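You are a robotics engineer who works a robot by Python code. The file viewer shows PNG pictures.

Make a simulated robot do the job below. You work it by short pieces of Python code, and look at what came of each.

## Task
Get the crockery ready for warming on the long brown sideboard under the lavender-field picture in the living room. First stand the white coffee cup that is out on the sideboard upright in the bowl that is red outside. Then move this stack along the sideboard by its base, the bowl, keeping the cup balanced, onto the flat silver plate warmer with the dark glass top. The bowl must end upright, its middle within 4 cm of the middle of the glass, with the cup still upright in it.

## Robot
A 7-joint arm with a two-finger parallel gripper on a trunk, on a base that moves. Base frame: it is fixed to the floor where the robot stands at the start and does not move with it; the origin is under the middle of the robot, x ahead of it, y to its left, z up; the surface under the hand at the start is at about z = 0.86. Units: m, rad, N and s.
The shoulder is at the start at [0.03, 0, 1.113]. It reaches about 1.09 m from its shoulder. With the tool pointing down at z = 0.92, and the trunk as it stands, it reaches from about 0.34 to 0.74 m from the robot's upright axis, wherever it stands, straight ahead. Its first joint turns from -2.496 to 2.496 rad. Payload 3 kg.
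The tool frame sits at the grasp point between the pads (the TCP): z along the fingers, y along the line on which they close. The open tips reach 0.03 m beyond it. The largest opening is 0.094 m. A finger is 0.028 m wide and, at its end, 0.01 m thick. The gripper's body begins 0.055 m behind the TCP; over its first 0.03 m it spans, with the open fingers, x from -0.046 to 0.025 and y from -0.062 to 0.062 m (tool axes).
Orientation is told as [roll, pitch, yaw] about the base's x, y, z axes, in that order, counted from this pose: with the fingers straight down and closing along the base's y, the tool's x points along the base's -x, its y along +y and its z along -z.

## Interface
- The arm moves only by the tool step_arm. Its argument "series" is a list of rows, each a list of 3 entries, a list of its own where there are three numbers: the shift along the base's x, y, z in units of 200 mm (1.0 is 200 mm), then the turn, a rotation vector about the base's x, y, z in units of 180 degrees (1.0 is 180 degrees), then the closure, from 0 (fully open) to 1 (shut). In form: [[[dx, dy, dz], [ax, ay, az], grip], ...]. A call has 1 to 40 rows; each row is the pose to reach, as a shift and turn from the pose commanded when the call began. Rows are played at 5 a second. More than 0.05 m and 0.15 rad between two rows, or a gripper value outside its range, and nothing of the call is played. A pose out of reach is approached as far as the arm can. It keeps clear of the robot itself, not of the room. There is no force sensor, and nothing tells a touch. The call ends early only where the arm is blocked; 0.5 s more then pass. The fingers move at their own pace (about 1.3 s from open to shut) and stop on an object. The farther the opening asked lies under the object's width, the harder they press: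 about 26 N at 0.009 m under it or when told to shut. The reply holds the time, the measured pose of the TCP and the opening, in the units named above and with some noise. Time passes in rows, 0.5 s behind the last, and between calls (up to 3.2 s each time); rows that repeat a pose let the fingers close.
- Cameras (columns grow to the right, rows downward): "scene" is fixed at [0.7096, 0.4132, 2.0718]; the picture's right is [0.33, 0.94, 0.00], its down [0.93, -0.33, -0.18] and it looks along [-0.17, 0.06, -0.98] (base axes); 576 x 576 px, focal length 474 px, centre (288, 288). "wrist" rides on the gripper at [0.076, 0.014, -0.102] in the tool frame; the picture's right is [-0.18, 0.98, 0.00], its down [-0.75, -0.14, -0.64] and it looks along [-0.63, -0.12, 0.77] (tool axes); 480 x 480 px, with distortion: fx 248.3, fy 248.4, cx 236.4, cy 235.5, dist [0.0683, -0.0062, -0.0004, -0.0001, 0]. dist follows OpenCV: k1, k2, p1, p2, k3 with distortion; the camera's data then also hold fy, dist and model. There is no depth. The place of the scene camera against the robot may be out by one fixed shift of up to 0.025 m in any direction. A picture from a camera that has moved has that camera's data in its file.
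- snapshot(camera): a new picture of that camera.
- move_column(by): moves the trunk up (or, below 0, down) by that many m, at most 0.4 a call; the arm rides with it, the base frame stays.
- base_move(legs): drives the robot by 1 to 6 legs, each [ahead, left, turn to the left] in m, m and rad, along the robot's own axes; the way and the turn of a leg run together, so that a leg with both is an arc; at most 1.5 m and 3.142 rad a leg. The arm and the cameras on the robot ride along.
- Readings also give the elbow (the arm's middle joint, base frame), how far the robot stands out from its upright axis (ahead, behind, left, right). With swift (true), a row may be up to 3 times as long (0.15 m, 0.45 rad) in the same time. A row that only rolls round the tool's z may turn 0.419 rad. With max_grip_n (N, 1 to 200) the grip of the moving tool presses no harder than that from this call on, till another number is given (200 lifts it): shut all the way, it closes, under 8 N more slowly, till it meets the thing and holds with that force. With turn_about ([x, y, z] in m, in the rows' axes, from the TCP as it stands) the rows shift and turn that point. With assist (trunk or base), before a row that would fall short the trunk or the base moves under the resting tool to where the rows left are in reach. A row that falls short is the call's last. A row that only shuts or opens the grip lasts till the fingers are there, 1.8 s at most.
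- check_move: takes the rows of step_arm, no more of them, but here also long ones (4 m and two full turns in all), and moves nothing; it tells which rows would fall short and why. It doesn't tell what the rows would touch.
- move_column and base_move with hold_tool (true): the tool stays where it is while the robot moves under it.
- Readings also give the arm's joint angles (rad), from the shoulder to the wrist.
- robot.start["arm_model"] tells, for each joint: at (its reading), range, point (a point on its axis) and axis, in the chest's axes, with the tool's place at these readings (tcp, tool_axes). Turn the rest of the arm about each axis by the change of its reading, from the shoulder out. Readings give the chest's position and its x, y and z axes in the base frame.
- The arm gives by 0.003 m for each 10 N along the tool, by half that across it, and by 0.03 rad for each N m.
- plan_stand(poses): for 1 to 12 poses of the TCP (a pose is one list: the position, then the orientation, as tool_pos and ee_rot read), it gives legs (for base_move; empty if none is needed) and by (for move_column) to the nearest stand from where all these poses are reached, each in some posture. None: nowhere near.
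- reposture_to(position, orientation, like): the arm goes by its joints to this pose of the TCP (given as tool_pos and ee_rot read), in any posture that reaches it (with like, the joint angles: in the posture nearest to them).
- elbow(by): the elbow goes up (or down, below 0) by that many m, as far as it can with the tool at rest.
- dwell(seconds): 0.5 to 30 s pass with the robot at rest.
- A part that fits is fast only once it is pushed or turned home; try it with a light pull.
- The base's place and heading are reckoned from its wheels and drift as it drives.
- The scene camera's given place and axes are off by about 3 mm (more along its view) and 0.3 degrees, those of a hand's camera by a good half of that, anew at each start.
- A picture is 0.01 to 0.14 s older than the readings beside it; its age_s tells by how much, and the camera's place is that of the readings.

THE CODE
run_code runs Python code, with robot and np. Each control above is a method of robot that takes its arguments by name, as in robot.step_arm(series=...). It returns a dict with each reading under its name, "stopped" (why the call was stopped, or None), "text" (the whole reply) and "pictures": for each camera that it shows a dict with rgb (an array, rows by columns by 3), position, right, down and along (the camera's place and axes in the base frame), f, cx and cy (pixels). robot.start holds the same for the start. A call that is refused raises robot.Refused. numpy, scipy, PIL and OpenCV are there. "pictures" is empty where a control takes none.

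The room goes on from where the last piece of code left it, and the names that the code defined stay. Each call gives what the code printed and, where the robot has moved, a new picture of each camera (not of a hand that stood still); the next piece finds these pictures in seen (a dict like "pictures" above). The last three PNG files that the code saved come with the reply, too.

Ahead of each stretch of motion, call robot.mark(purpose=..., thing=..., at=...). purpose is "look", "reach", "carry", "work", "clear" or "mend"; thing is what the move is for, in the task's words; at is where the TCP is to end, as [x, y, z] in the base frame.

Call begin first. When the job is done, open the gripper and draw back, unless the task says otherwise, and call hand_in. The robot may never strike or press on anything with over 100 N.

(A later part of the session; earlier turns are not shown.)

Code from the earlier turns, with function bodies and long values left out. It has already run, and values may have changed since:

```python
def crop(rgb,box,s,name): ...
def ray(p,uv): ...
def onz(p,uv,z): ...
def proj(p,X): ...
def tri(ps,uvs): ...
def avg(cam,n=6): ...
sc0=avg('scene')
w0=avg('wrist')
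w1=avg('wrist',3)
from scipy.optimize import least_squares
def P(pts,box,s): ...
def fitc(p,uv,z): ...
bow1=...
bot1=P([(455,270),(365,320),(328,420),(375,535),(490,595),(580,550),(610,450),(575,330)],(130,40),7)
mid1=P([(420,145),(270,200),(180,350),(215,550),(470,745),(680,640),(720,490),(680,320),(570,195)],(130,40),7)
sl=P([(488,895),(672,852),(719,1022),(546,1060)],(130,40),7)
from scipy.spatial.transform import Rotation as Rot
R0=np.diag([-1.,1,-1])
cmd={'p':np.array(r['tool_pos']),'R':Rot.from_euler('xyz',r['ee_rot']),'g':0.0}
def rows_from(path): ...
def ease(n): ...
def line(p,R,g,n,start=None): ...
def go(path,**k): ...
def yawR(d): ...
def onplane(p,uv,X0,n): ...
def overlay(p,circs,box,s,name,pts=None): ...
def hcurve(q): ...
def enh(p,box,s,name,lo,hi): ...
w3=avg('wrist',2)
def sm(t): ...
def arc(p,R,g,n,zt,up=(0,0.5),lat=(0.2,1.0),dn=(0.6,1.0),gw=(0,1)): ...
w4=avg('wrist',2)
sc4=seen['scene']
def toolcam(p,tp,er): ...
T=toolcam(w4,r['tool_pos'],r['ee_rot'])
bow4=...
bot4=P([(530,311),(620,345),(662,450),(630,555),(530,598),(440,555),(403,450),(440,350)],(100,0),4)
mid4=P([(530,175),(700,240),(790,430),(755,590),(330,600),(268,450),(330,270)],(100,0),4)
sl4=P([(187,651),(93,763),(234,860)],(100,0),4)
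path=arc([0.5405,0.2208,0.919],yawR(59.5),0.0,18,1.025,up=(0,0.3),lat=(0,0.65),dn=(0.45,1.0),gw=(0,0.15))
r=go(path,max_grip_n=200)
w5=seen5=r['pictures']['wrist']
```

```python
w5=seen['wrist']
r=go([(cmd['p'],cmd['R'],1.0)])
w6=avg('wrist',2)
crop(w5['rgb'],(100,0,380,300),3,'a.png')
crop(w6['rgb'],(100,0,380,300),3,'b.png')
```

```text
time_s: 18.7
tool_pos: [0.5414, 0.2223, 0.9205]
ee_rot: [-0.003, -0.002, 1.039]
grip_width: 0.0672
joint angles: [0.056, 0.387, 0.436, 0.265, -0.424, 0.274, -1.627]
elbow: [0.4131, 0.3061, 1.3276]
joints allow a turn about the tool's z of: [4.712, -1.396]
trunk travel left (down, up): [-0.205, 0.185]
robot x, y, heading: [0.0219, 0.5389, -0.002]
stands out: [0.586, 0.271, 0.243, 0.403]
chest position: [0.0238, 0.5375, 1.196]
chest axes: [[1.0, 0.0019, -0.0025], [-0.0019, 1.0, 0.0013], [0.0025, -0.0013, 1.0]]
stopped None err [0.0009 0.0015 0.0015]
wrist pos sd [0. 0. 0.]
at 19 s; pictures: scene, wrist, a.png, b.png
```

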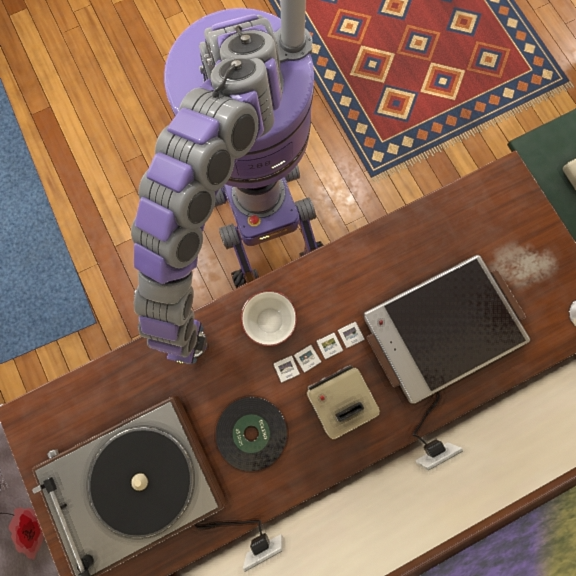

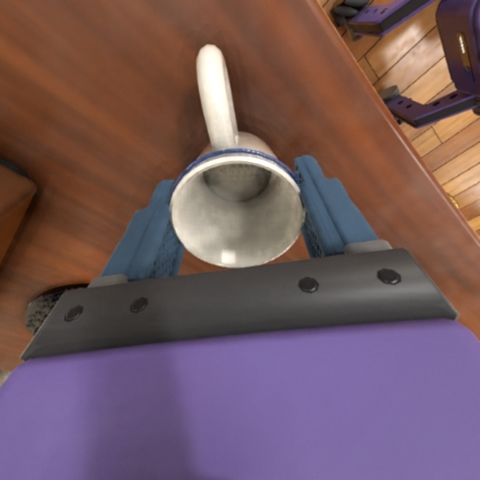

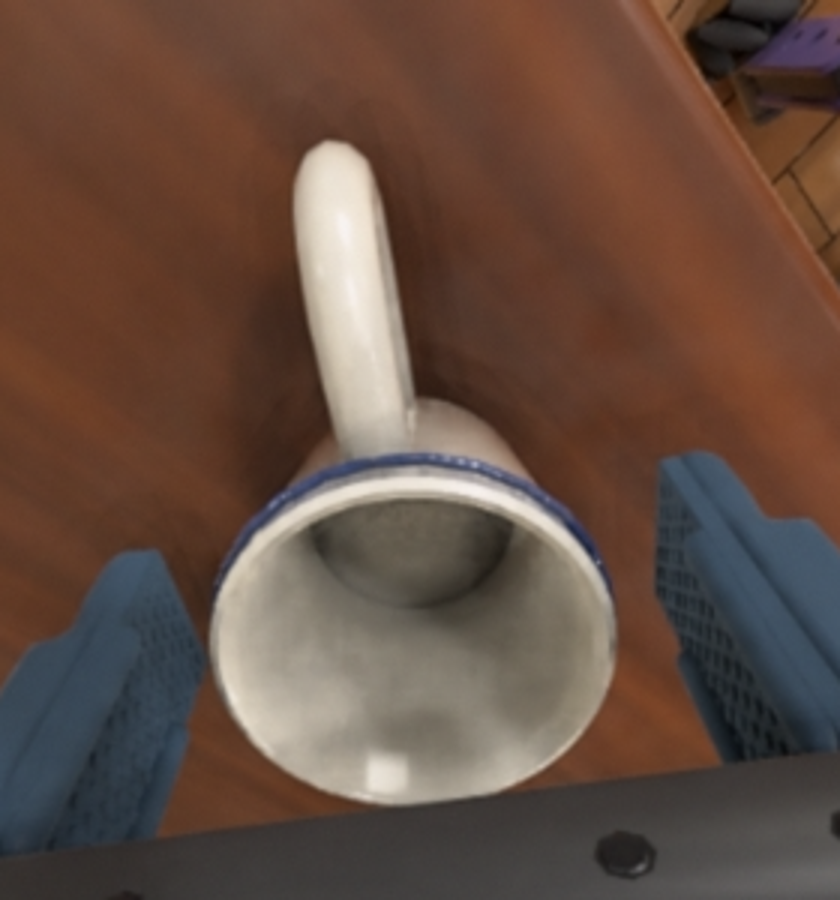

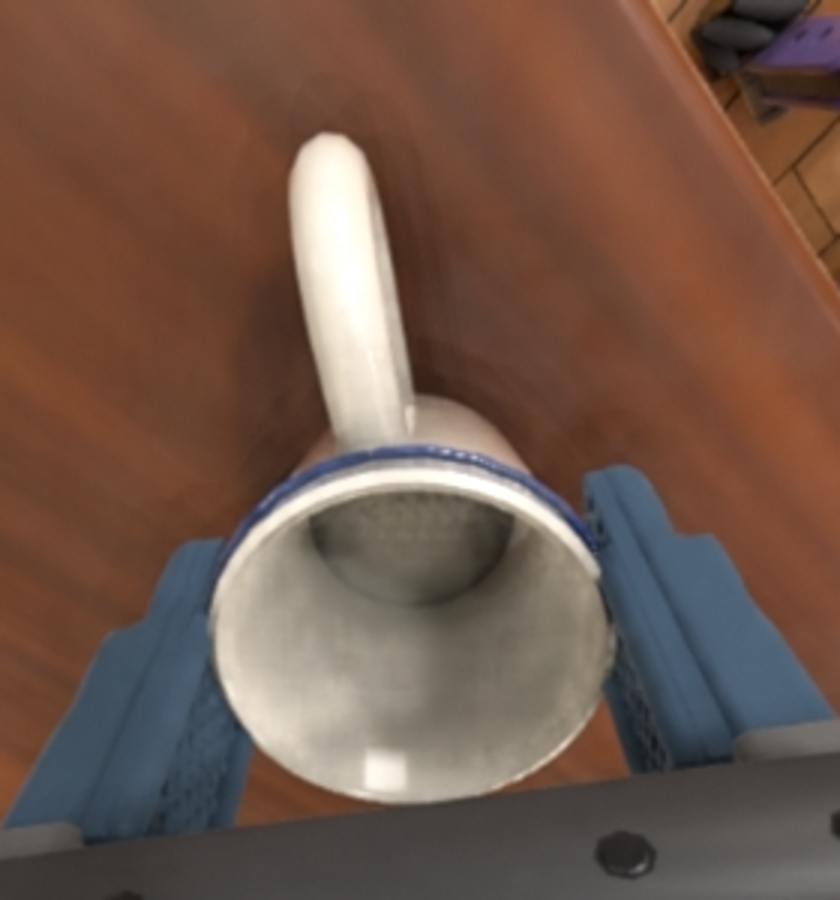

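```python
grasp_tcp=np.array(r['tool_pos']); grasp_rot=r['ee_rot']
robot.mark(purpose="carry",thing="white coffee cup",at=[0.5405,0.2208,0.939])
r=go(line(cmd['p']+[0,0,0.02],cmd['R'],1.0,4))
w7=avg('wrist',2)
crop(w7['rgb'],(100,0,380,300),3,'a.png')
```

```text
time_s: 20.0
tool_pos: [0.5398, 0.2217, 0.9411]
ee_rot: [-0.001, -0.003, 1.037]
grip_width: 0.0672
joint angles: [0.065, 0.37, 0.436, 0.271, -0.463, 0.284, -1.602]
elbow: [0.4052, 0.3021, 1.3421]
joints allow a turn about the tool's z of: [4.712, -1.396]
trunk travel left (down, up): [-0.205, 0.185]
robot x, y, heading: [0.0219, 0.539, -0.002]
stands out: [0.586, 0.271, 0.242, 0.404]
chest position: [0.024, 0.5374, 1.196]
chest axes: [[1.0, 0.0019, -0.0027], [-0.0019, 1.0, 0.0015], [0.0027, -0.0015, 1.0]]
stopped None err [-0.0007  0.0009  0.0021]
wrist pos sd [0. 0. 0.]
at 20 s; pictures: scene, wrist, a.png
```

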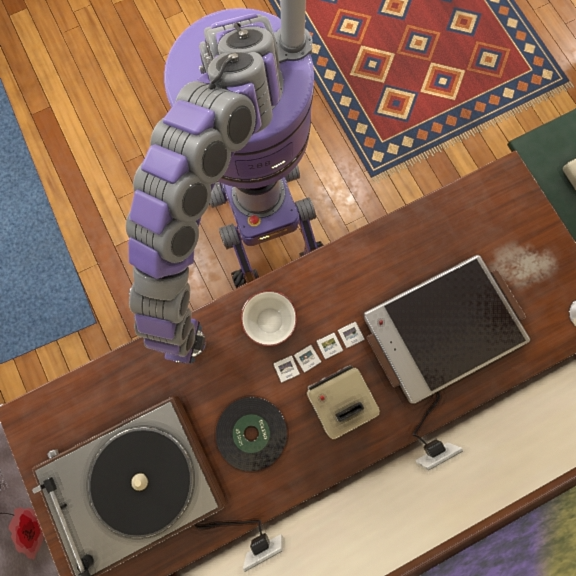

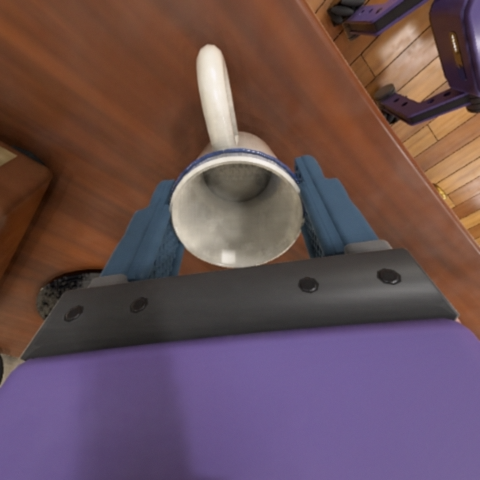

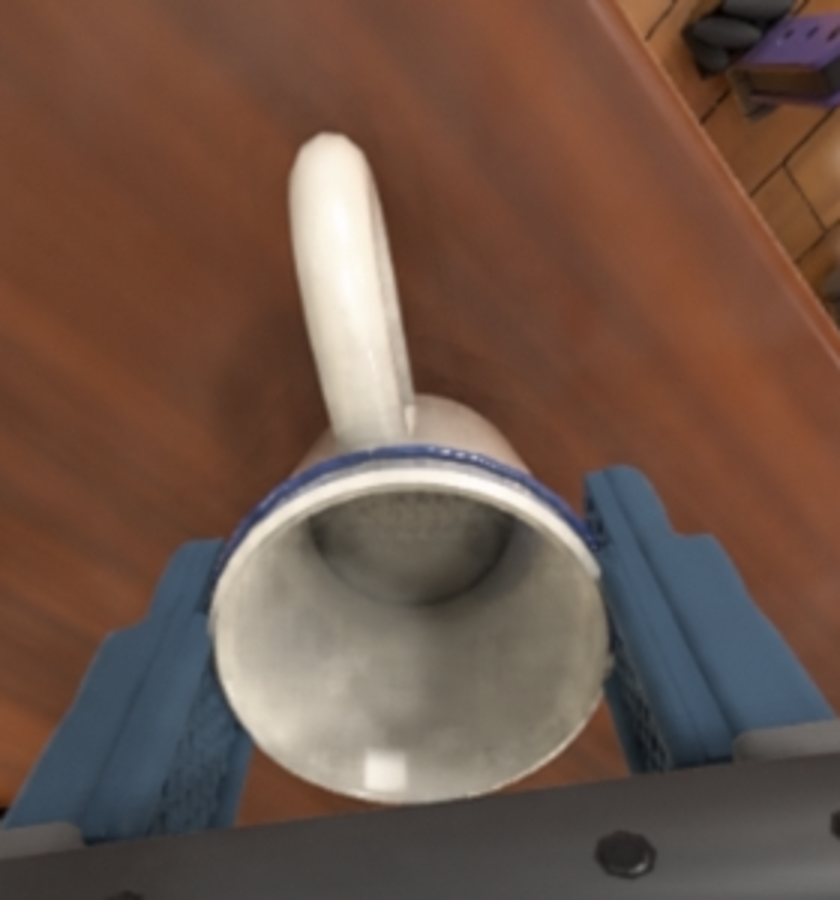

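```python
cup7=P([(410,479),(510,497),(580,560),(608,640),(575,725),(500,780),(420,795),(330,780),(255,725),(219,640),(245,555),(320,497)],(100,0),3)
c=fitc(w7,cup7,0.919+0.0206);print(c,'offset',c[:2]-np.array(r['tool_pos'][:2]))
off=c[:2]-np.array(r['tool_pos'][:2])
B=np.array([0.5458,0.4155]); u=np.array([np.cos(np.radians(59.3)),np.sin(np.radians(59.3))])
tgt=B+0.0105*u-off; print(tgt)
robot.mark(purpose="carry",thing="white coffee cup",at=[tgt[0],tgt[1],0.928])
r=go(arc([tgt[0],tgt[1],0.995],yawR(59.5),1.0,15,1.02,up=(0,0.45),lat=(0.1,0.9),dn=(0.7,1.0)))
w8=avg('wrist',2)
crop(w8['rgb'],(100,0,380,300),4,'a.png')
```

```text
[0.5378 0.2217 0.0331 0.0003] offset [-0.002  0.   ]
[0.5532 0.4245]
time_s: 23.8
tool_pos: [0.5539, 0.4245, 0.997]
ee_rot: [-0.001, -0.003, 1.037]
grip_width: 0.0672
joint angles: [0.023, 0.278, 0.251, 0.415, -0.553, 0.22, -0.991]
elbow: [0.4239, 0.4226, 1.4212]
joints allow a turn about the tool's z of: [4.538, -2.094]
trunk travel left (down, up): [-0.205, 0.185]
robot x, y, heading: [0.0219, 0.5389, -0.002]
stands out: [0.587, 0.27, 0.244, 0.241]
chest position: [0.023, 0.5389, 1.1964]
chest axes: [[1.0, 0.0019, -0.0026], [-0.0019, 1.0, 0.0004], [0.0026, -0.0003, 1.0]]
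stopped None err [ 0.0007 -0.      0.002 ]
wrist pos sd [0. 0. 0.]
at 24 s; pictures: scene, wrist, a.png
```

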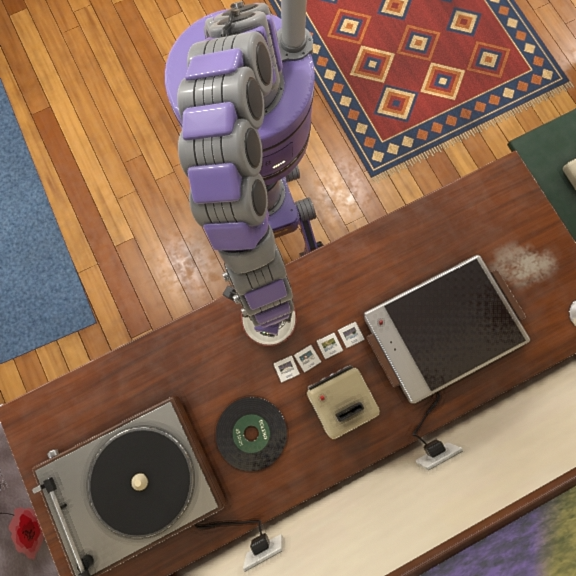

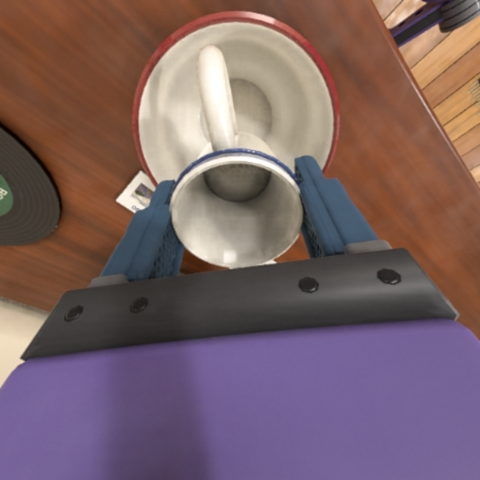

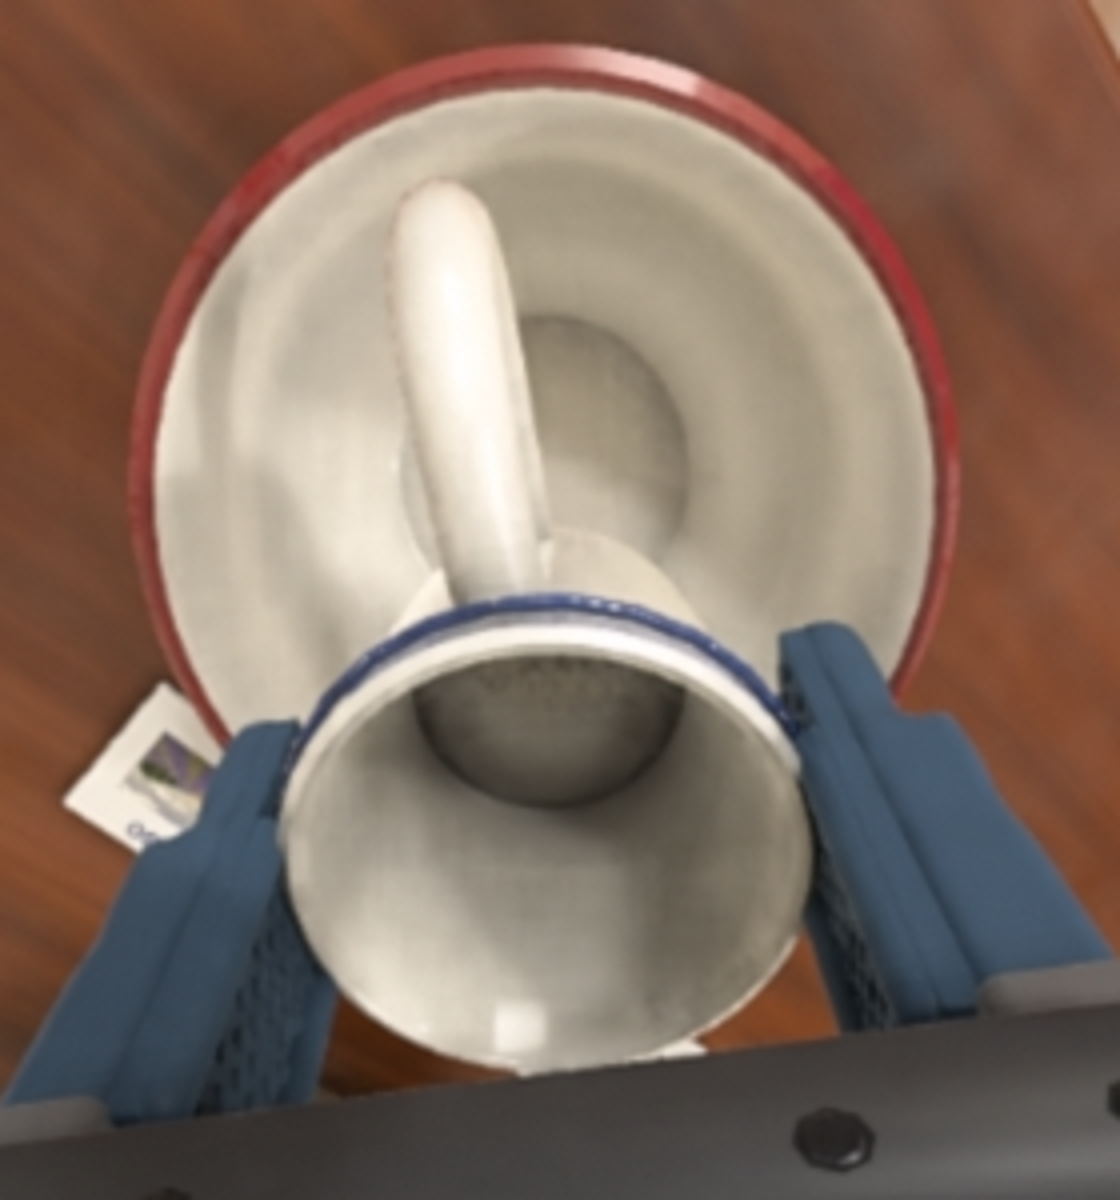

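```python
bow8=P([(550,87),(720,130),(860,260),(935,490),(915,640),(222,730),(170,610),(154,480),(195,310),(330,150)],(100,0),4)
bot8=P([(545,314),(640,350),(691,460),(675,545),(425,555),(401,470)],(100,0),4)
for z in (0.92,0.925,0.93): print(z,fitc(w8,bow8,z),fitc(w4,bow4,z))
for z in (0.86,0.865,0.87): print(z,fitc(w8,bot8,z),fitc(w4,bot4,z))
print('cup',fitc(w8,cup7,r['tool_pos'][2]-0.0015))
base8=P([(570,528),(630,550),(680,595),(430,580)],(100,0),4)
cc=fitc(w8,cup7,r['tool_pos'][2]-0.0015)
print(np.linalg.norm(onz(w8,base8,r['tool_pos'][2]-0.0615)[:,:2]-cc[:2],axis=1))
# finger outline in tool frame
for uv in [(611,700),(617,765),(640,768),(655,830),(678,1015)]:
    print(onplane(T,P([uv],(100,0),4),np.array([0.014,0,0]),np.array([1.,0,0])))
```

```text
0.92 [0.5494 0.4204 0.0694 0.0003] [0.5483 0.4177 0.0677 0.0003]
0.925 [0.5481 0.419  0.0675 0.0003] [0.5471 0.4165 0.0661 0.0003]
0.93 [0.5468 0.4175 0.0656 0.0003] [0.5459 0.4152 0.0645 0.0003]
0.86 [0.5472 0.4182 0.0327 0.0001] [0.5465 0.4168 0.0325 0.0003]
0.865 [0.5462 0.4172 0.032  0.0001] [0.5456 0.4158 0.0319 0.0003]
0.87 [0.5453 0.4161 0.0313 0.0001] [0.5447 0.4149 0.0313 0.0003]
cup [0.5537 0.4269 0.0339 0.0003]
[0.0265 0.0262 0.0267 0.027 ]
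[[0.014  0.0108 0.0219]]
[[0.014  0.0106 0.0046]]
[[0.014  0.0133 0.003 ]]
[[ 0.014   0.014  -0.0107]]
[[ 0.014   0.0135 -0.0399]]
at 24 s; pictures: none, as the robot has not moved
```

```python
r=go(line([tgt[0]-0.0005,tgt[1],0.9275],yawR(59.5),1.0,10))
w9=avg('wrist',2)
crop(w9['rgb'],(60,0,420,300),3,'a.png')
```

```text
time_s: 26.1
tool_pos: [0.5521, 0.4247, 0.9288]
ee_rot: [-0.001, -0.002, 1.037]
grip_width: 0.0672
joint angles: [0.016, 0.33, 0.251, 0.408, -0.55, 0.175, -0.995]
elbow: [0.4493, 0.4203, 1.3688]
joints allow a turn about the tool's z of: [4.538, -1.92]
trunk travel left (down, up): [-0.205, 0.185]
robot x, y, heading: [0.0219, 0.539, -0.002]
stands out: [0.586, 0.27, 0.245, 0.241]
chest position: [0.0232, 0.5392, 1.1964]
chest axes: [[1.0, 0.0019, -0.0028], [-0.0019, 1.0, 0.0001], [0.0028, -0.0001, 1.0]]
stopped None err [-0.0006  0.0002  0.0013]
wrist pos sd [0. 0. 0.]
at 26 s; pictures: scene, wrist, a.png
```

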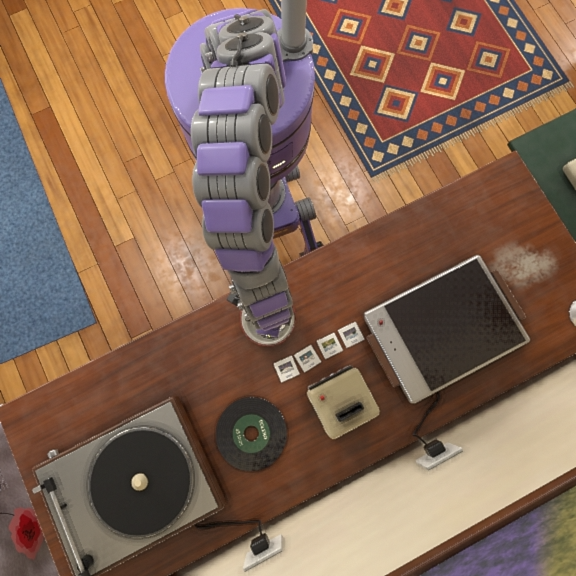

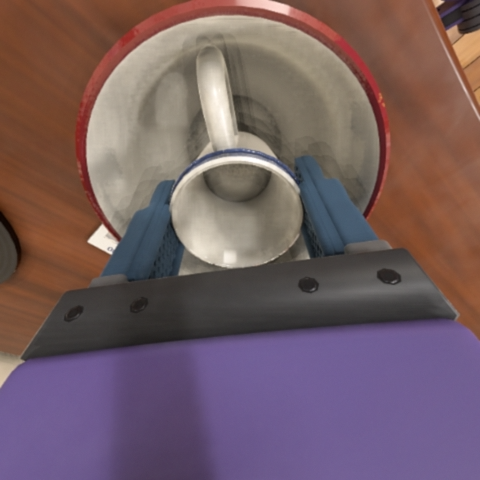

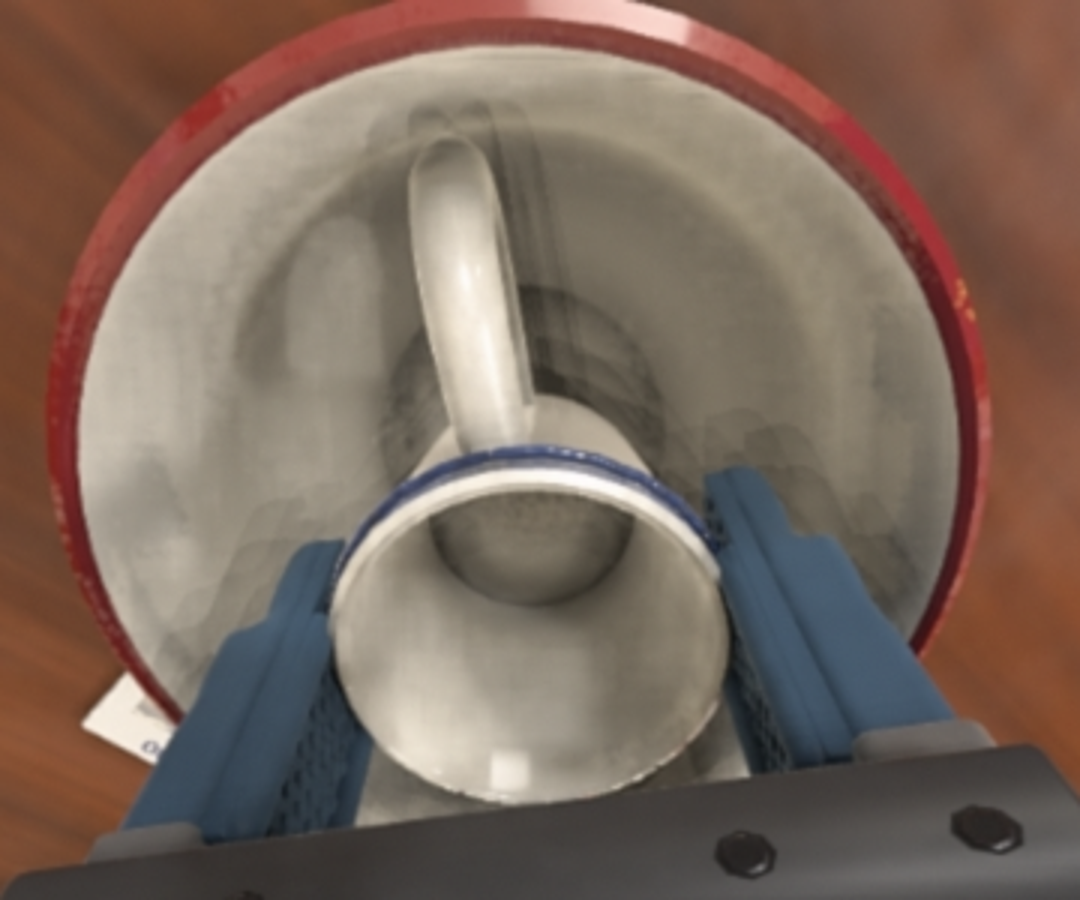

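```python
bow9=P([(520,44),(700,80),(850,190),(935,320),(958,460),(945,580),(912,645),(182,712),(115,610),(80,460),(105,310),(190,175),(340,80)],(60,0),3)
bot9=P([(530,284),(600,308),(648,365),(664,430),(385,470),(380,420),(395,355),(420,320)],(60,0),3)
for z in (0.925,0.93,0.935): print(z,fitc(w9,bow9,z),fitc(w8,bow8,z),fitc(w4,bow4,z))
for z in (0.86,0.865,0.87): print(z,fitc(w9,bot9,z),fitc(w8,bot8,z),fitc(w4,bot4,z))
print('cup',fitc(w9,cup7,r['tool_pos'][2]-0.0015), w9['position']-r['tool_pos'])
print(onz(w9,P([(82,722)],(60,0),3),0.86),onz(w8,P([(63,802)],(100,0),4),0.86),onz(w4,sl4[1:2],0.86))
crop(seen['wrist']['rgb'],(180,20,270,150),8,'a.png')
```

```text
0.925 [0.5463 0.4162 0.0679 0.0003] [0.5481 0.419  0.0675 0.0003] [0.5471 0.4165 0.0661 0.0003]
0.93 [0.5442 0.4139 0.0648 0.0003] [0.5468 0.4175 0.0656 0.0003] [0.5459 0.4152 0.0645 0.0003]
0.935 [0.5421 0.4116 0.0616 0.0003] [0.5455 0.416  0.0637 0.0003] [0.5447 0.414  0.0629 0.0003]
0.86 [0.5457 0.4143 0.0327 0.0003] [0.5472 0.4182 0.0327 0.0001] [0.5465 0.4168 0.0325 0.0003]
0.865 [0.5444 0.4129 0.0317 0.0003] [0.5462 0.4172 0.032  0.0001] [0.5456 0.4158 0.0319 0.0003]
0.87 [0.5431 0.4115 0.0308 0.0002] [0.5453 0.4161 0.0313 0.0001] [0.5447 0.4149 0.0313 0.0003]
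cup [0.5519 0.4256 0.0335 0.0003] [-0.051  -0.0585  0.1037]
[[0.701  0.3912 0.86  ]] [[0.7043 0.3923 0.86  ]] [[0.7021 0.3913 0.86  ]]
at 26 s; pictures: a.png
```

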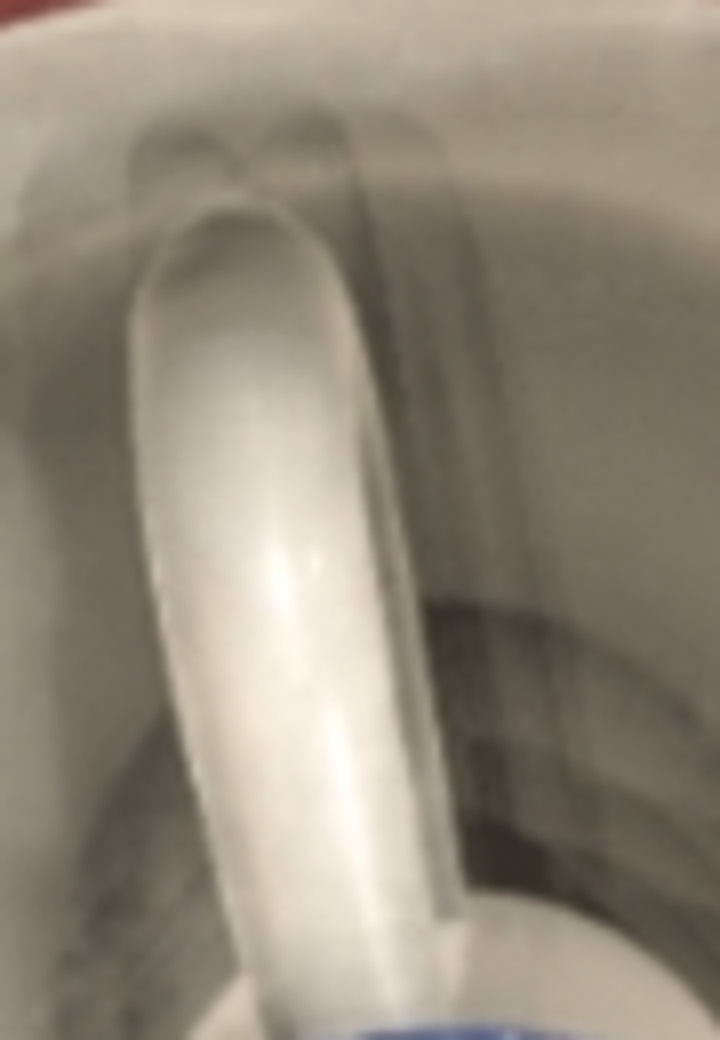

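```python
robot.mark(purpose="clear",thing="white coffee cup",at=list(cmd['p']+[0,0,0.06]))
r=go([(cmd['p'],cmd['R'],0.21)])
w10=avg('wrist',2)
crop(w10['rgb'],(60,0,420,300),3,'a.png')
```

```text
time_s: 26.9
tool_pos: [0.5521, 0.4247, 0.9284]
ee_rot: [-0.001, -0.003, 1.037]
grip_width: 0.0744
joint angles: [0.014, 0.33, 0.253, 0.408, -0.55, 0.175, -0.997]
elbow: [0.4493, 0.4203, 1.3688]
joints allow a turn about the tool's z of: [4.538, -1.92]
trunk travel left (down, up): [-0.205, 0.185]
robot x, y, heading: [0.0219, 0.5389, -0.002]
stands out: [0.586, 0.27, 0.245, 0.241]
chest position: [0.023, 0.5391, 1.1964]
chest axes: [[1.0, 0.0019, -0.0027], [-0.0019, 1.0, 0.0002], [0.0027, -0.0002, 1.0]]
stopped None err [-0.0006  0.0002  0.0009]
wrist pos sd [0. 0. 0.]
at 27 s; pictures: scene, wrist, a.png
```

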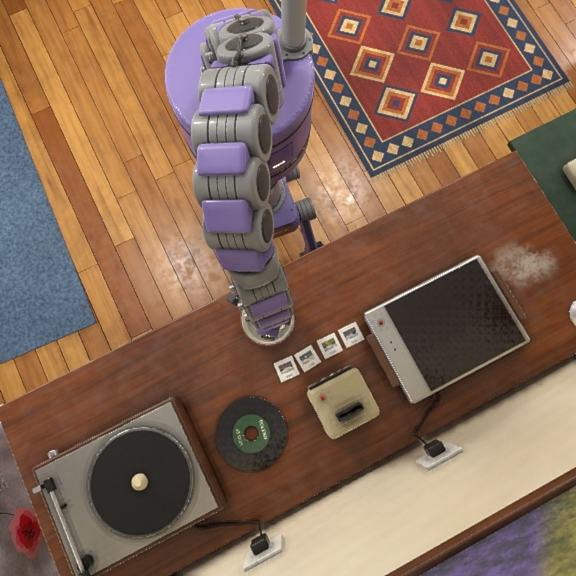

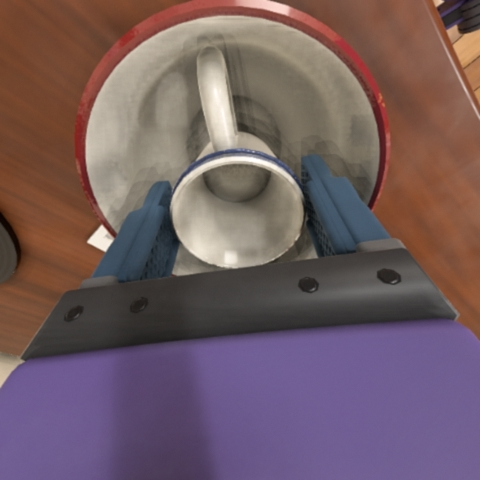

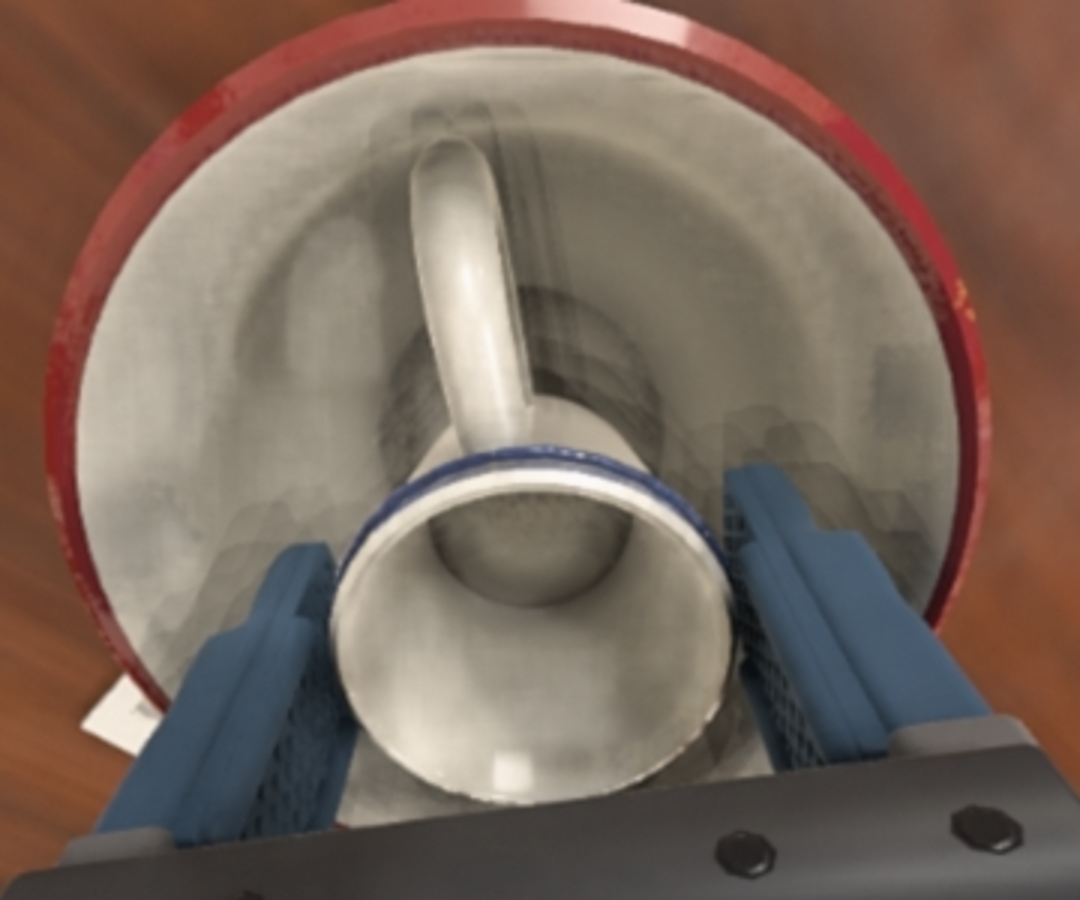

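```python
B=np.array([0.5448,0.4143,0]);phi=np.radians(177);e=np.array([np.cos(phi),np.sin(phi),0]);ez=np.array([0,0,1.]);tt=np.cross(ez,e)
th=np.radians(15.5);Rg=Rot.from_rotvec(tt*th)*yawR(87);upax=np.cos(th)*ez+np.sin(th)*e
pg=B+0.0655*e+0.922*ez; pre=pg+0.058*upax
print(pg,pre,Rg.as_euler('xyz'))
path=arc(pre,Rg,0.74,15,0.995,up=(0,0.42),lat=(0.3,0.95),dn=(0.7,1.0),gw=(0.38,0.8))
W=np.array([0.707,0.846,0])
test=path+[(pg,Rg,0.74),(pg+[0,0,0.1],Rg,1),(pg+W-B+[0,0,0.1],Rg,1),(pg+W-B+[0,0,0.03],Rg,1),(pg+W-B+[0,0,0.03]+0.14*upax,Rg,1)]
ck=robot.check_move(series=rows_from(test))['text'];print(ck)
if 'every row' in ck:
    robot.mark(purpose="reach",thing="bowl that is red outside",at=list(pg))
    r=go(path)
    w11=avg('wrist',2)
    crop(w11['rgb'],(0,0,360,300),3,'a.png')
```

```text
[0.4794 0.4177 0.922 ] [0.4639 0.4185 0.9779] [-0.2705  0.      1.5184]
every row is in reach
time_s: 30.2
tool_pos: [0.4647, 0.419, 0.9799]
ee_rot: [-0.275, 0.001, 1.517]
grip_width: 0.0241
joint angles: [0.342, 0.225, -0.096, 0.599, -0.721, -0.096, -0.99]
elbow: [0.3866, 0.455, 1.4282]
joints allow a turn about the tool's z of: [6.283, -2.967]
trunk travel left (down, up): [-0.205, 0.185]
robot x, y, heading: [0.0219, 0.539, -0.002]
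stands out: [0.477, 0.27, 0.245, 0.241]
chest position: [0.0226, 0.5391, 1.1994]
chest axes: [[1.0, 0.0019, -0.0021], [-0.0019, 1.0, 0.0002], [0.0021, -0.0002, 1.0]]
stopped None err [0.0008 0.0005 0.002 ]
wrist pos sd [0. 0. 0.]
at 30 s; pictures: scene, wrist, a.png
```

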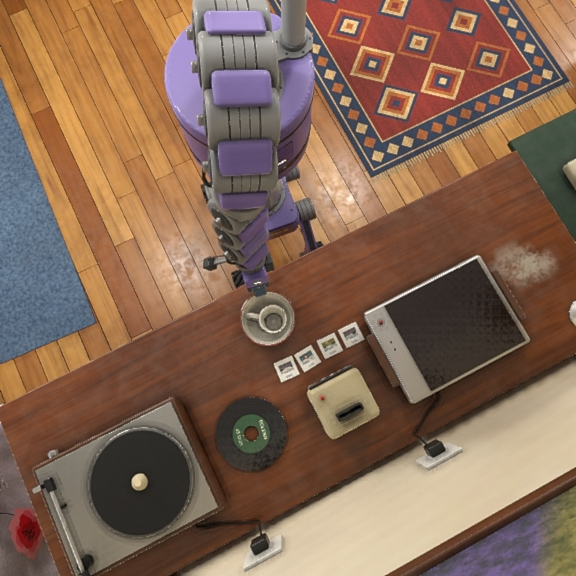

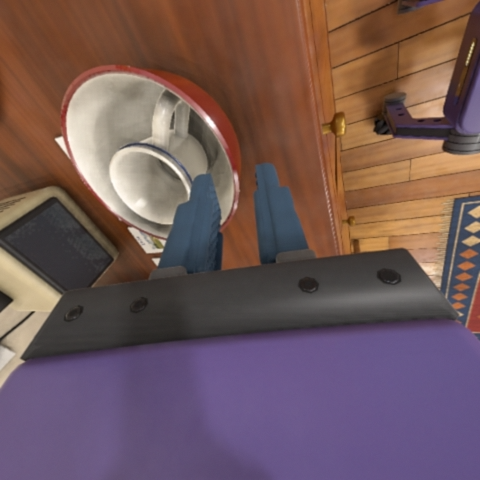

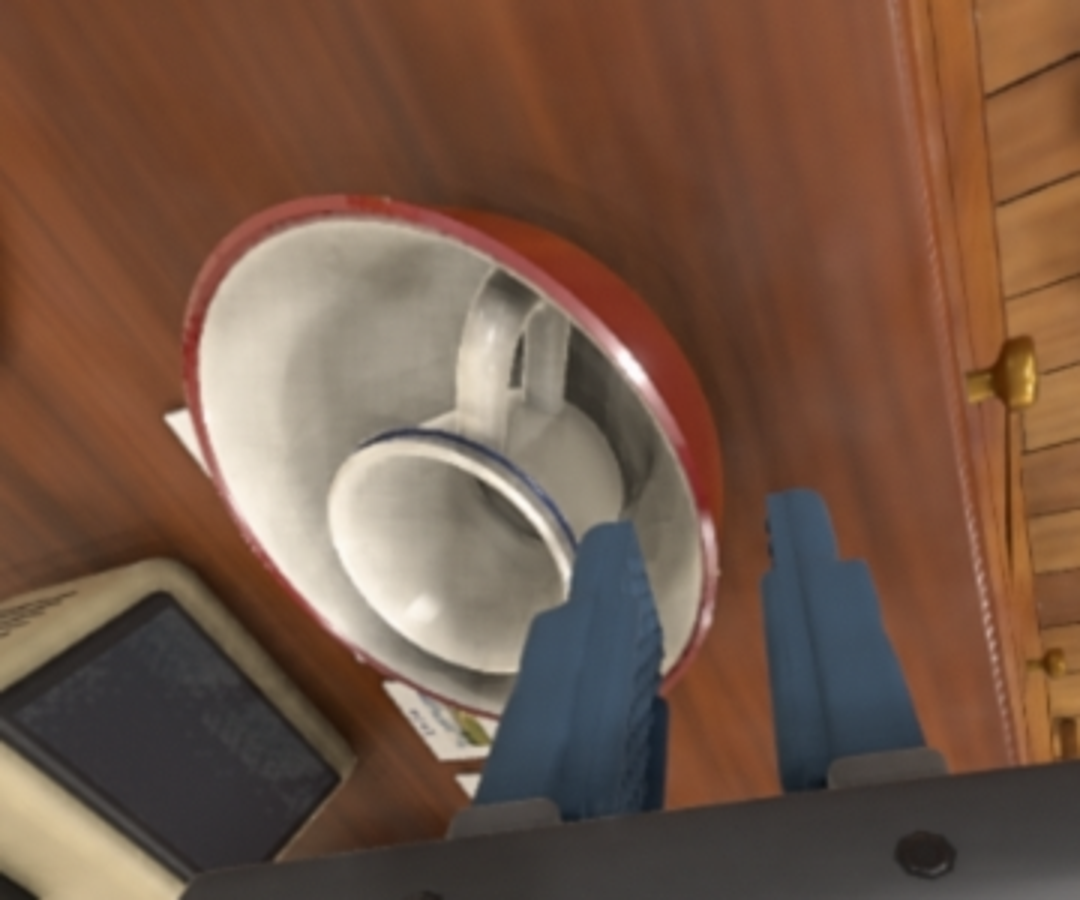

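```python
sc11=avg('scene',4)
crop(sc11['rgb'],(230,275,310,355),12,'b.png')
bow11=P([(340,217),(260,240),(215,295),(199,370),(210,450),(245,520),(300,595),(370,655),(440,692),(680,655),(701,590),(697,515),(665,435),(610,360),(545,298),(470,248),(400,223)],(0,0),3)
cup11=P([(410,440),(360,455),(335,510),(350,570),(400,630),(460,660),(510,668),(565,560),(530,500),(470,457)],(0,0),3)
for z in (0.92,0.925,0.93,0.935): print(z,fitc(w11,bow11,z),fitc(w10,bow9,z),'cup',fitc(w11,cup11,z),fitc(w10,cup7,z))
zr=0.928;Bc=fitc(w11,bow11,zr)
sil=P([(470,210),(520,220),(580,250),(640,305),(690,375),(715,440),(721,490)],(0,0),3)
for z in np.arange(0.87,0.931,0.01):
    print(round(z,3),np.linalg.norm(onz(w11,sil,z)[:,:2]-Bc[:2],axis=1))
outer=P([(340,195),(250,218),(195,285),(183,360),(200,450),(718,570),(700,640)],(0,0),3)
for z in (0.924,0.928,0.932): print(z,np.linalg.norm(onz(w11,outer,z)[:,:2]-Bc[:2],axis=1))
overlay(w11,[(Bc[0],Bc[1],zr,Bc[2]),(Bc[0],Bc[1],0.89,0.060)],(40,40,300,260),4,'a.png',[pg,pg-0.03*upax])
```

```text
scene pos sd [0. 0. 0.]
0.92 [0.5556 0.4166 0.0689 0.0005] [0.5483 0.4185 0.0708 0.0003] cup [0.5619 0.428  0.0361 0.0007] [0.5553 0.4295 0.0357 0.0003]
0.925 [0.5512 0.4143 0.0667 0.0005] [0.5462 0.4161 0.0677 0.0003] cup [0.5573 0.4254 0.0349 0.0007] [0.5529 0.4267 0.0341 0.0003]
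0.93 [0.5469 0.412  0.0645 0.0005] [0.5441 0.4138 0.0645 0.0003] cup [0.5528 0.4227 0.0338 0.0006] [0.5505 0.4239 0.0325 0.0003]
0.935 [0.5425 0.4097 0.0622 0.0005] [0.542  0.4115 0.0614 0.0003] cup [0.5482 0.4201 0.0326 0.0006] [0.5481 0.4211 0.0309 0.0003]
0.87 [0.0579 0.0554 0.0529 0.0505 0.051  0.0532 0.0557]
0.88 [0.0589 0.0578 0.0566 0.0551 0.0554 0.0565 0.0576]
0.89 [0.0606 0.0606 0.0605 0.0597 0.0599 0.0601 0.0601]
0.9 [0.0628 0.0638 0.0645 0.0643 0.0644 0.0639 0.063 ]
0.91 [0.0655 0.0673 0.0687 0.0689 0.0689 0.0679 0.0663]
0.92 [0.0687 0.0711 0.073  0.0735 0.0735 0.0721 0.0699]
0.93 [0.0723 0.0751 0.0774 0.0782 0.0781 0.0764 0.0738]
0.924 [0.0682 0.0694 0.0708 0.0719 0.0736 0.0685 0.0684]
0.928 [0.0687 0.0688 0.0687 0.0687 0.0691 0.0695 0.0684]
0.932 [0.0694 0.0683 0.0668 0.0657 0.0649 0.0706 0.0686]
at 30 s; pictures: b.png, a.png
```

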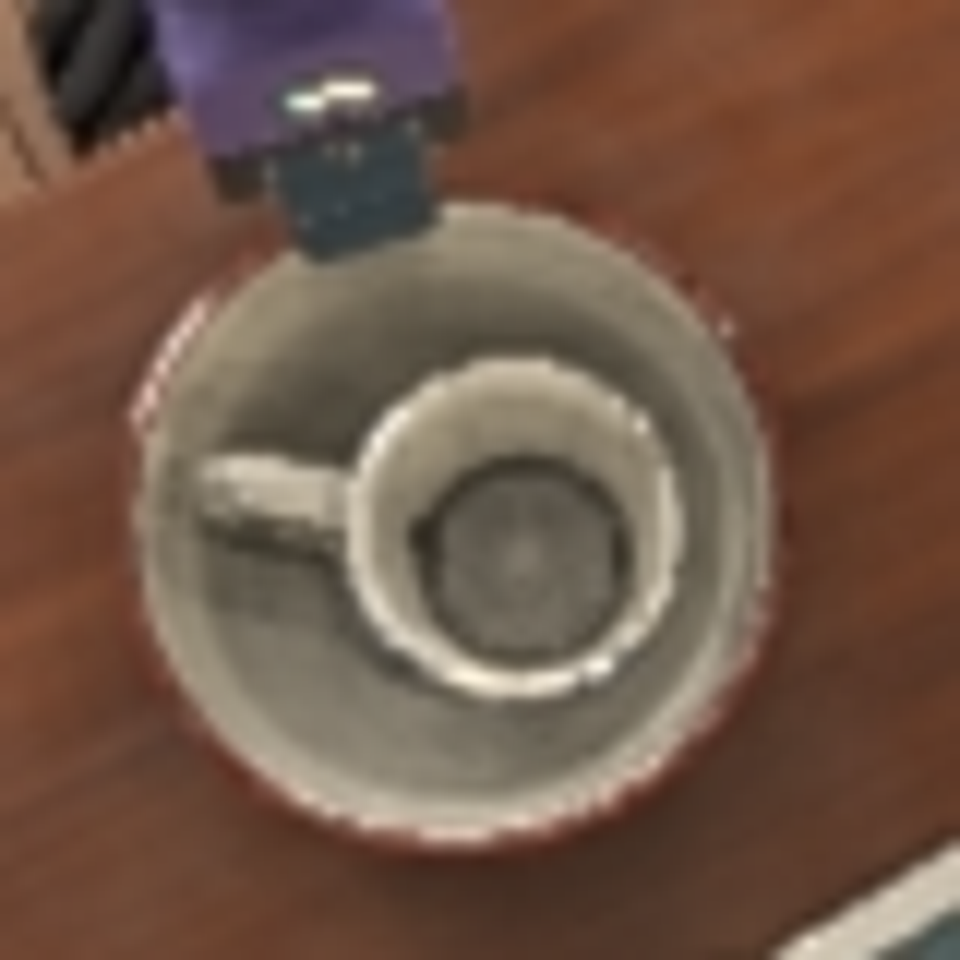

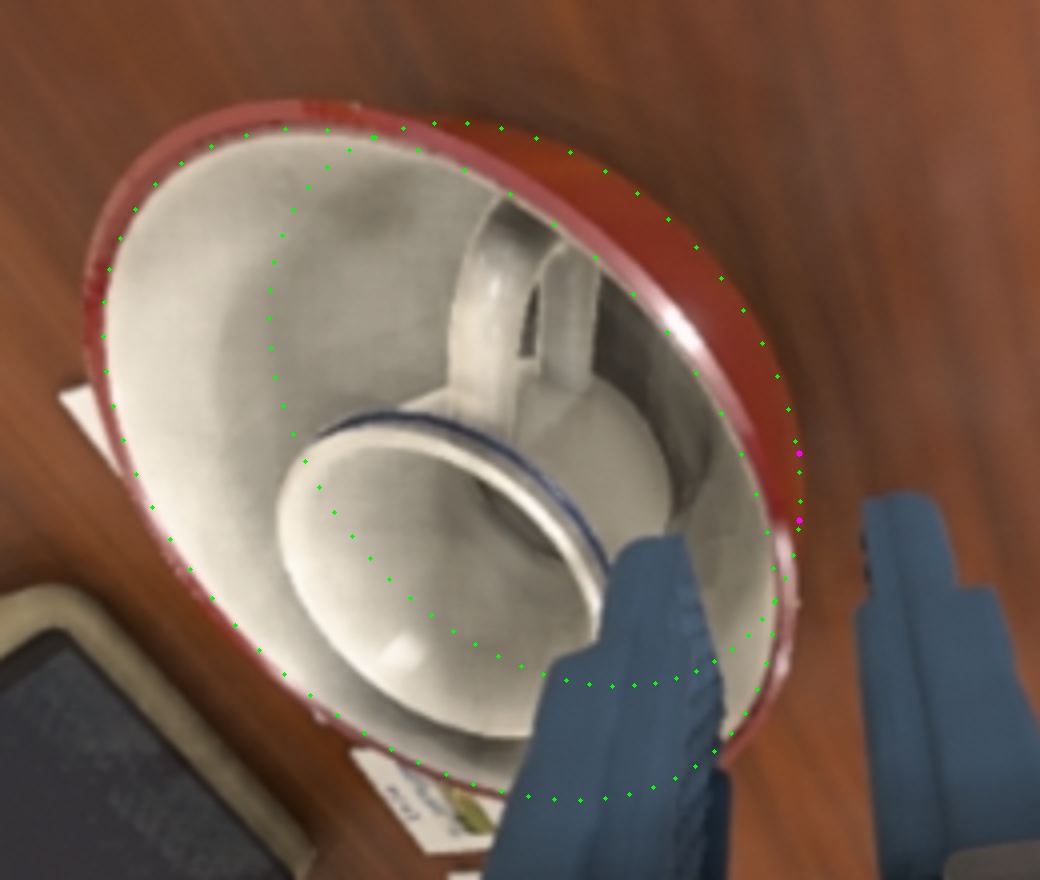

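```python
th=np.radians(13.5);Rg=Rot.from_rotvec(tt*th)*yawR(87);upax=np.cos(th)*ez+np.sin(th)*e
pg=np.array([0.4822,0.4168,0.9185])
robot.mark(purpose="reach",thing="bowl that is red outside",at=list(pg))
path=line(pg,Rg,0.74,8)
path+=[(pg,Rg,0.84),(pg,Rg,1.0)]
r=go(path)
w12=avg('wrist',2); r12=r
crop(w12['rgb'],(0,0,360,300),3,'a.png')
```

```text
time_s: 33.0
tool_pos: [0.4821, 0.4157, 0.9207]
ee_rot: [-0.24, -0.005, 1.513]
grip_width: 0.0083
joint angles: [0.354, 0.291, -0.129, 0.56, -0.681, -0.099, -0.965]
elbow: [0.4192, 0.4489, 1.3741]
joints allow a turn about the tool's z of: [6.283, -2.967]
trunk travel left (down, up): [-0.205, 0.185]
robot x, y, heading: [0.0219, 0.5389, -0.002]
stands out: [0.497, 0.27, 0.244, 0.241]
chest position: [0.023, 0.5388, 1.1995]
chest axes: [[1.0, 0.0019, -0.0024], [-0.0019, 1.0, 0.0003], [0.0024, -0.0003, 1.0]]
stopped None err [-0.0001 -0.0011  0.0022]
wrist pos sd [0. 0. 0.]
at 33 s; pictures: scene, wrist, a.png
```

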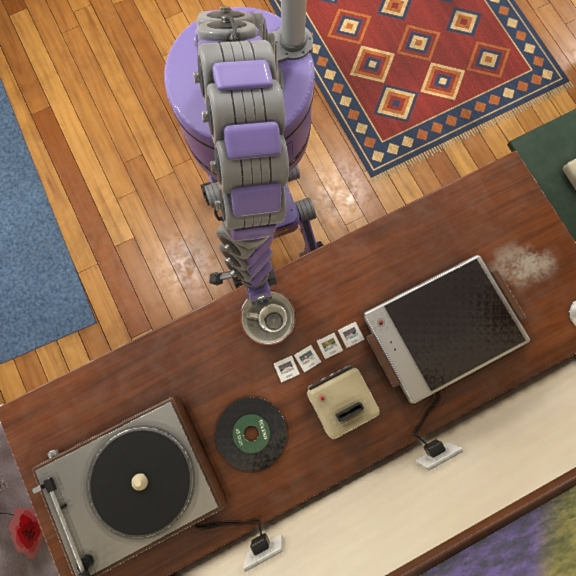

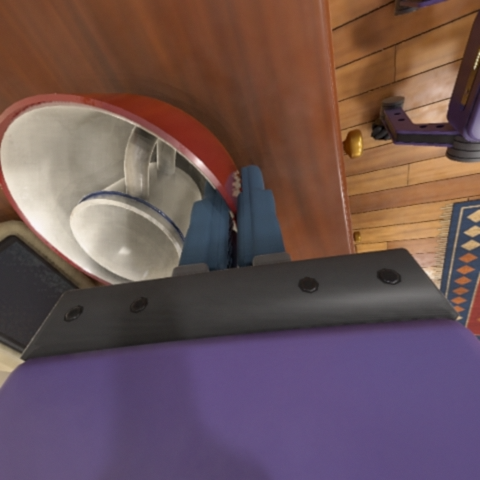

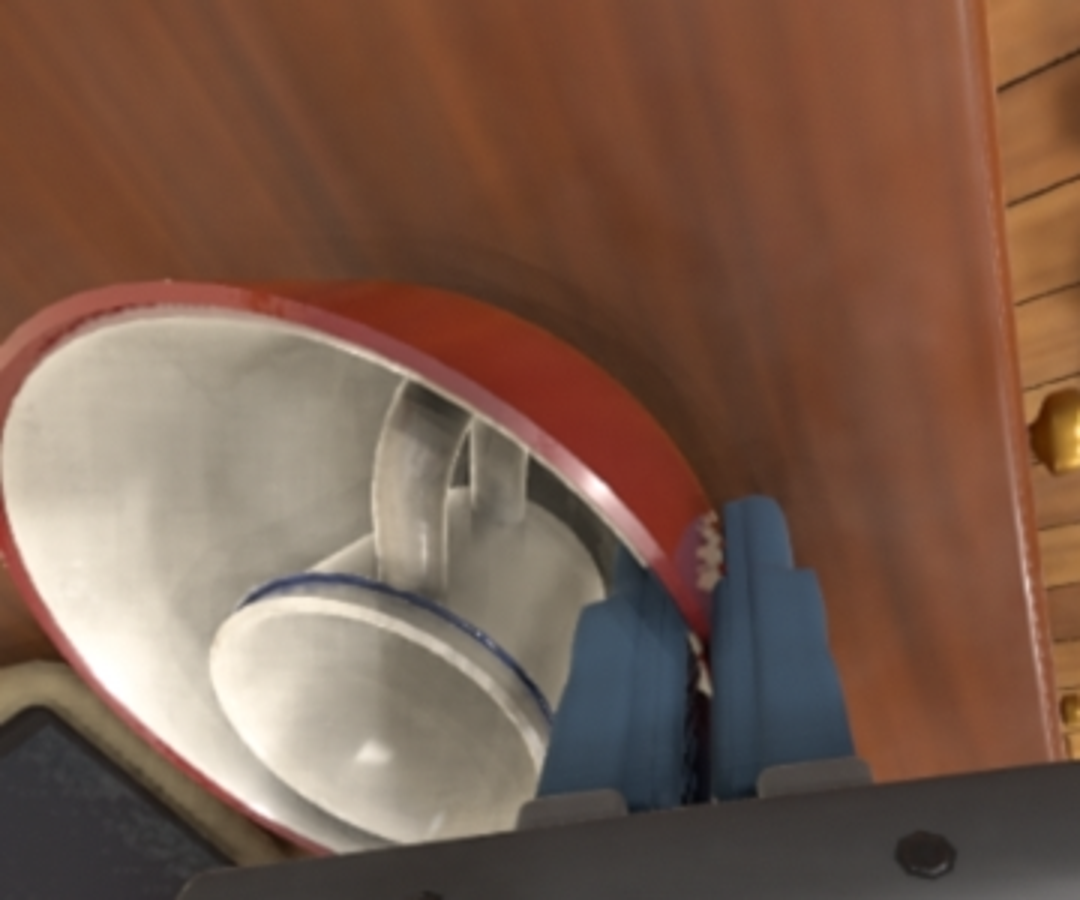

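```python
def pose_circle(p,uv,R,c0):
    D=ray(p,uv)
    def res(q):
        n=np.array([q[3],q[4],1.]);n/=np.linalg.norm(n)
        t=((q[:3]-p['position'])@n)/(D@n);X=p['position']+D*t[:,None]
        return (np.linalg.norm(X-q[:3],axis=1)-R)*1000
    s=least_squares(res,np.r_[c0,0,0],x_scale=[.01,.01,.01,.1,.1])
    return s.x[:3],np.degrees(np.arctan(s.x[3:])),np.sqrt(np.mean(s.fun**2))
bow12=P([(180,307),(100,322),(35,375),(3,460),(20,550),(70,640),(150,730),(240,800),(335,852),(280,320),(400,372),(500,430),(580,497),(645,565),(690,635)],(0,0),3)
print('bowl',pose_circle(w12,bow12,0.0653,[0.547,0.413,0.928]),pose_circle(w11,bow11,0.0653,[0.547,0.413,0.928]))
# scene shift from slides / bowl
sw=P([(245,380),(400,334),(263,517),(69,437),(214,396),(231,531),(98,567)],(250,60),5)
crop(sc0['rgb'],(310,300,410,370),10,'a.png')
print(onz(w1,sw,0.86)[:,:2])
print(proj(sc0,onz(w1,sw,0.86)+[0.017,0,0])*10+5-[3100,3000])
```

```text
bowl (array([0.5457, 0.4146, 0.9281]), array([-0.5321, -0.3433]), np.float64(0.38308762993464385)) (array([0.5488, 0.4132, 0.9275]), array([-0.6261,  0.5818]), np.float64(0.38953423615636557))
[[0.6235 0.573 ]
 [0.6188 0.6237]
 [0.6742 0.5787]
 [0.6313 0.5116]
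 [0.6268 0.5624]
 [0.6774 0.567 ]
 [0.6823 0.517 ]]
[[283.5936 303.718 ]
 [461.9218 220.2298]
 [374.9059 484.0078]
 [ 68.7311 412.9039]
 [249.4515 329.747 ]
 [336.3494 511.5122]
 [158.3941 596.592 ]]
at 33 s; pictures: a.png
```

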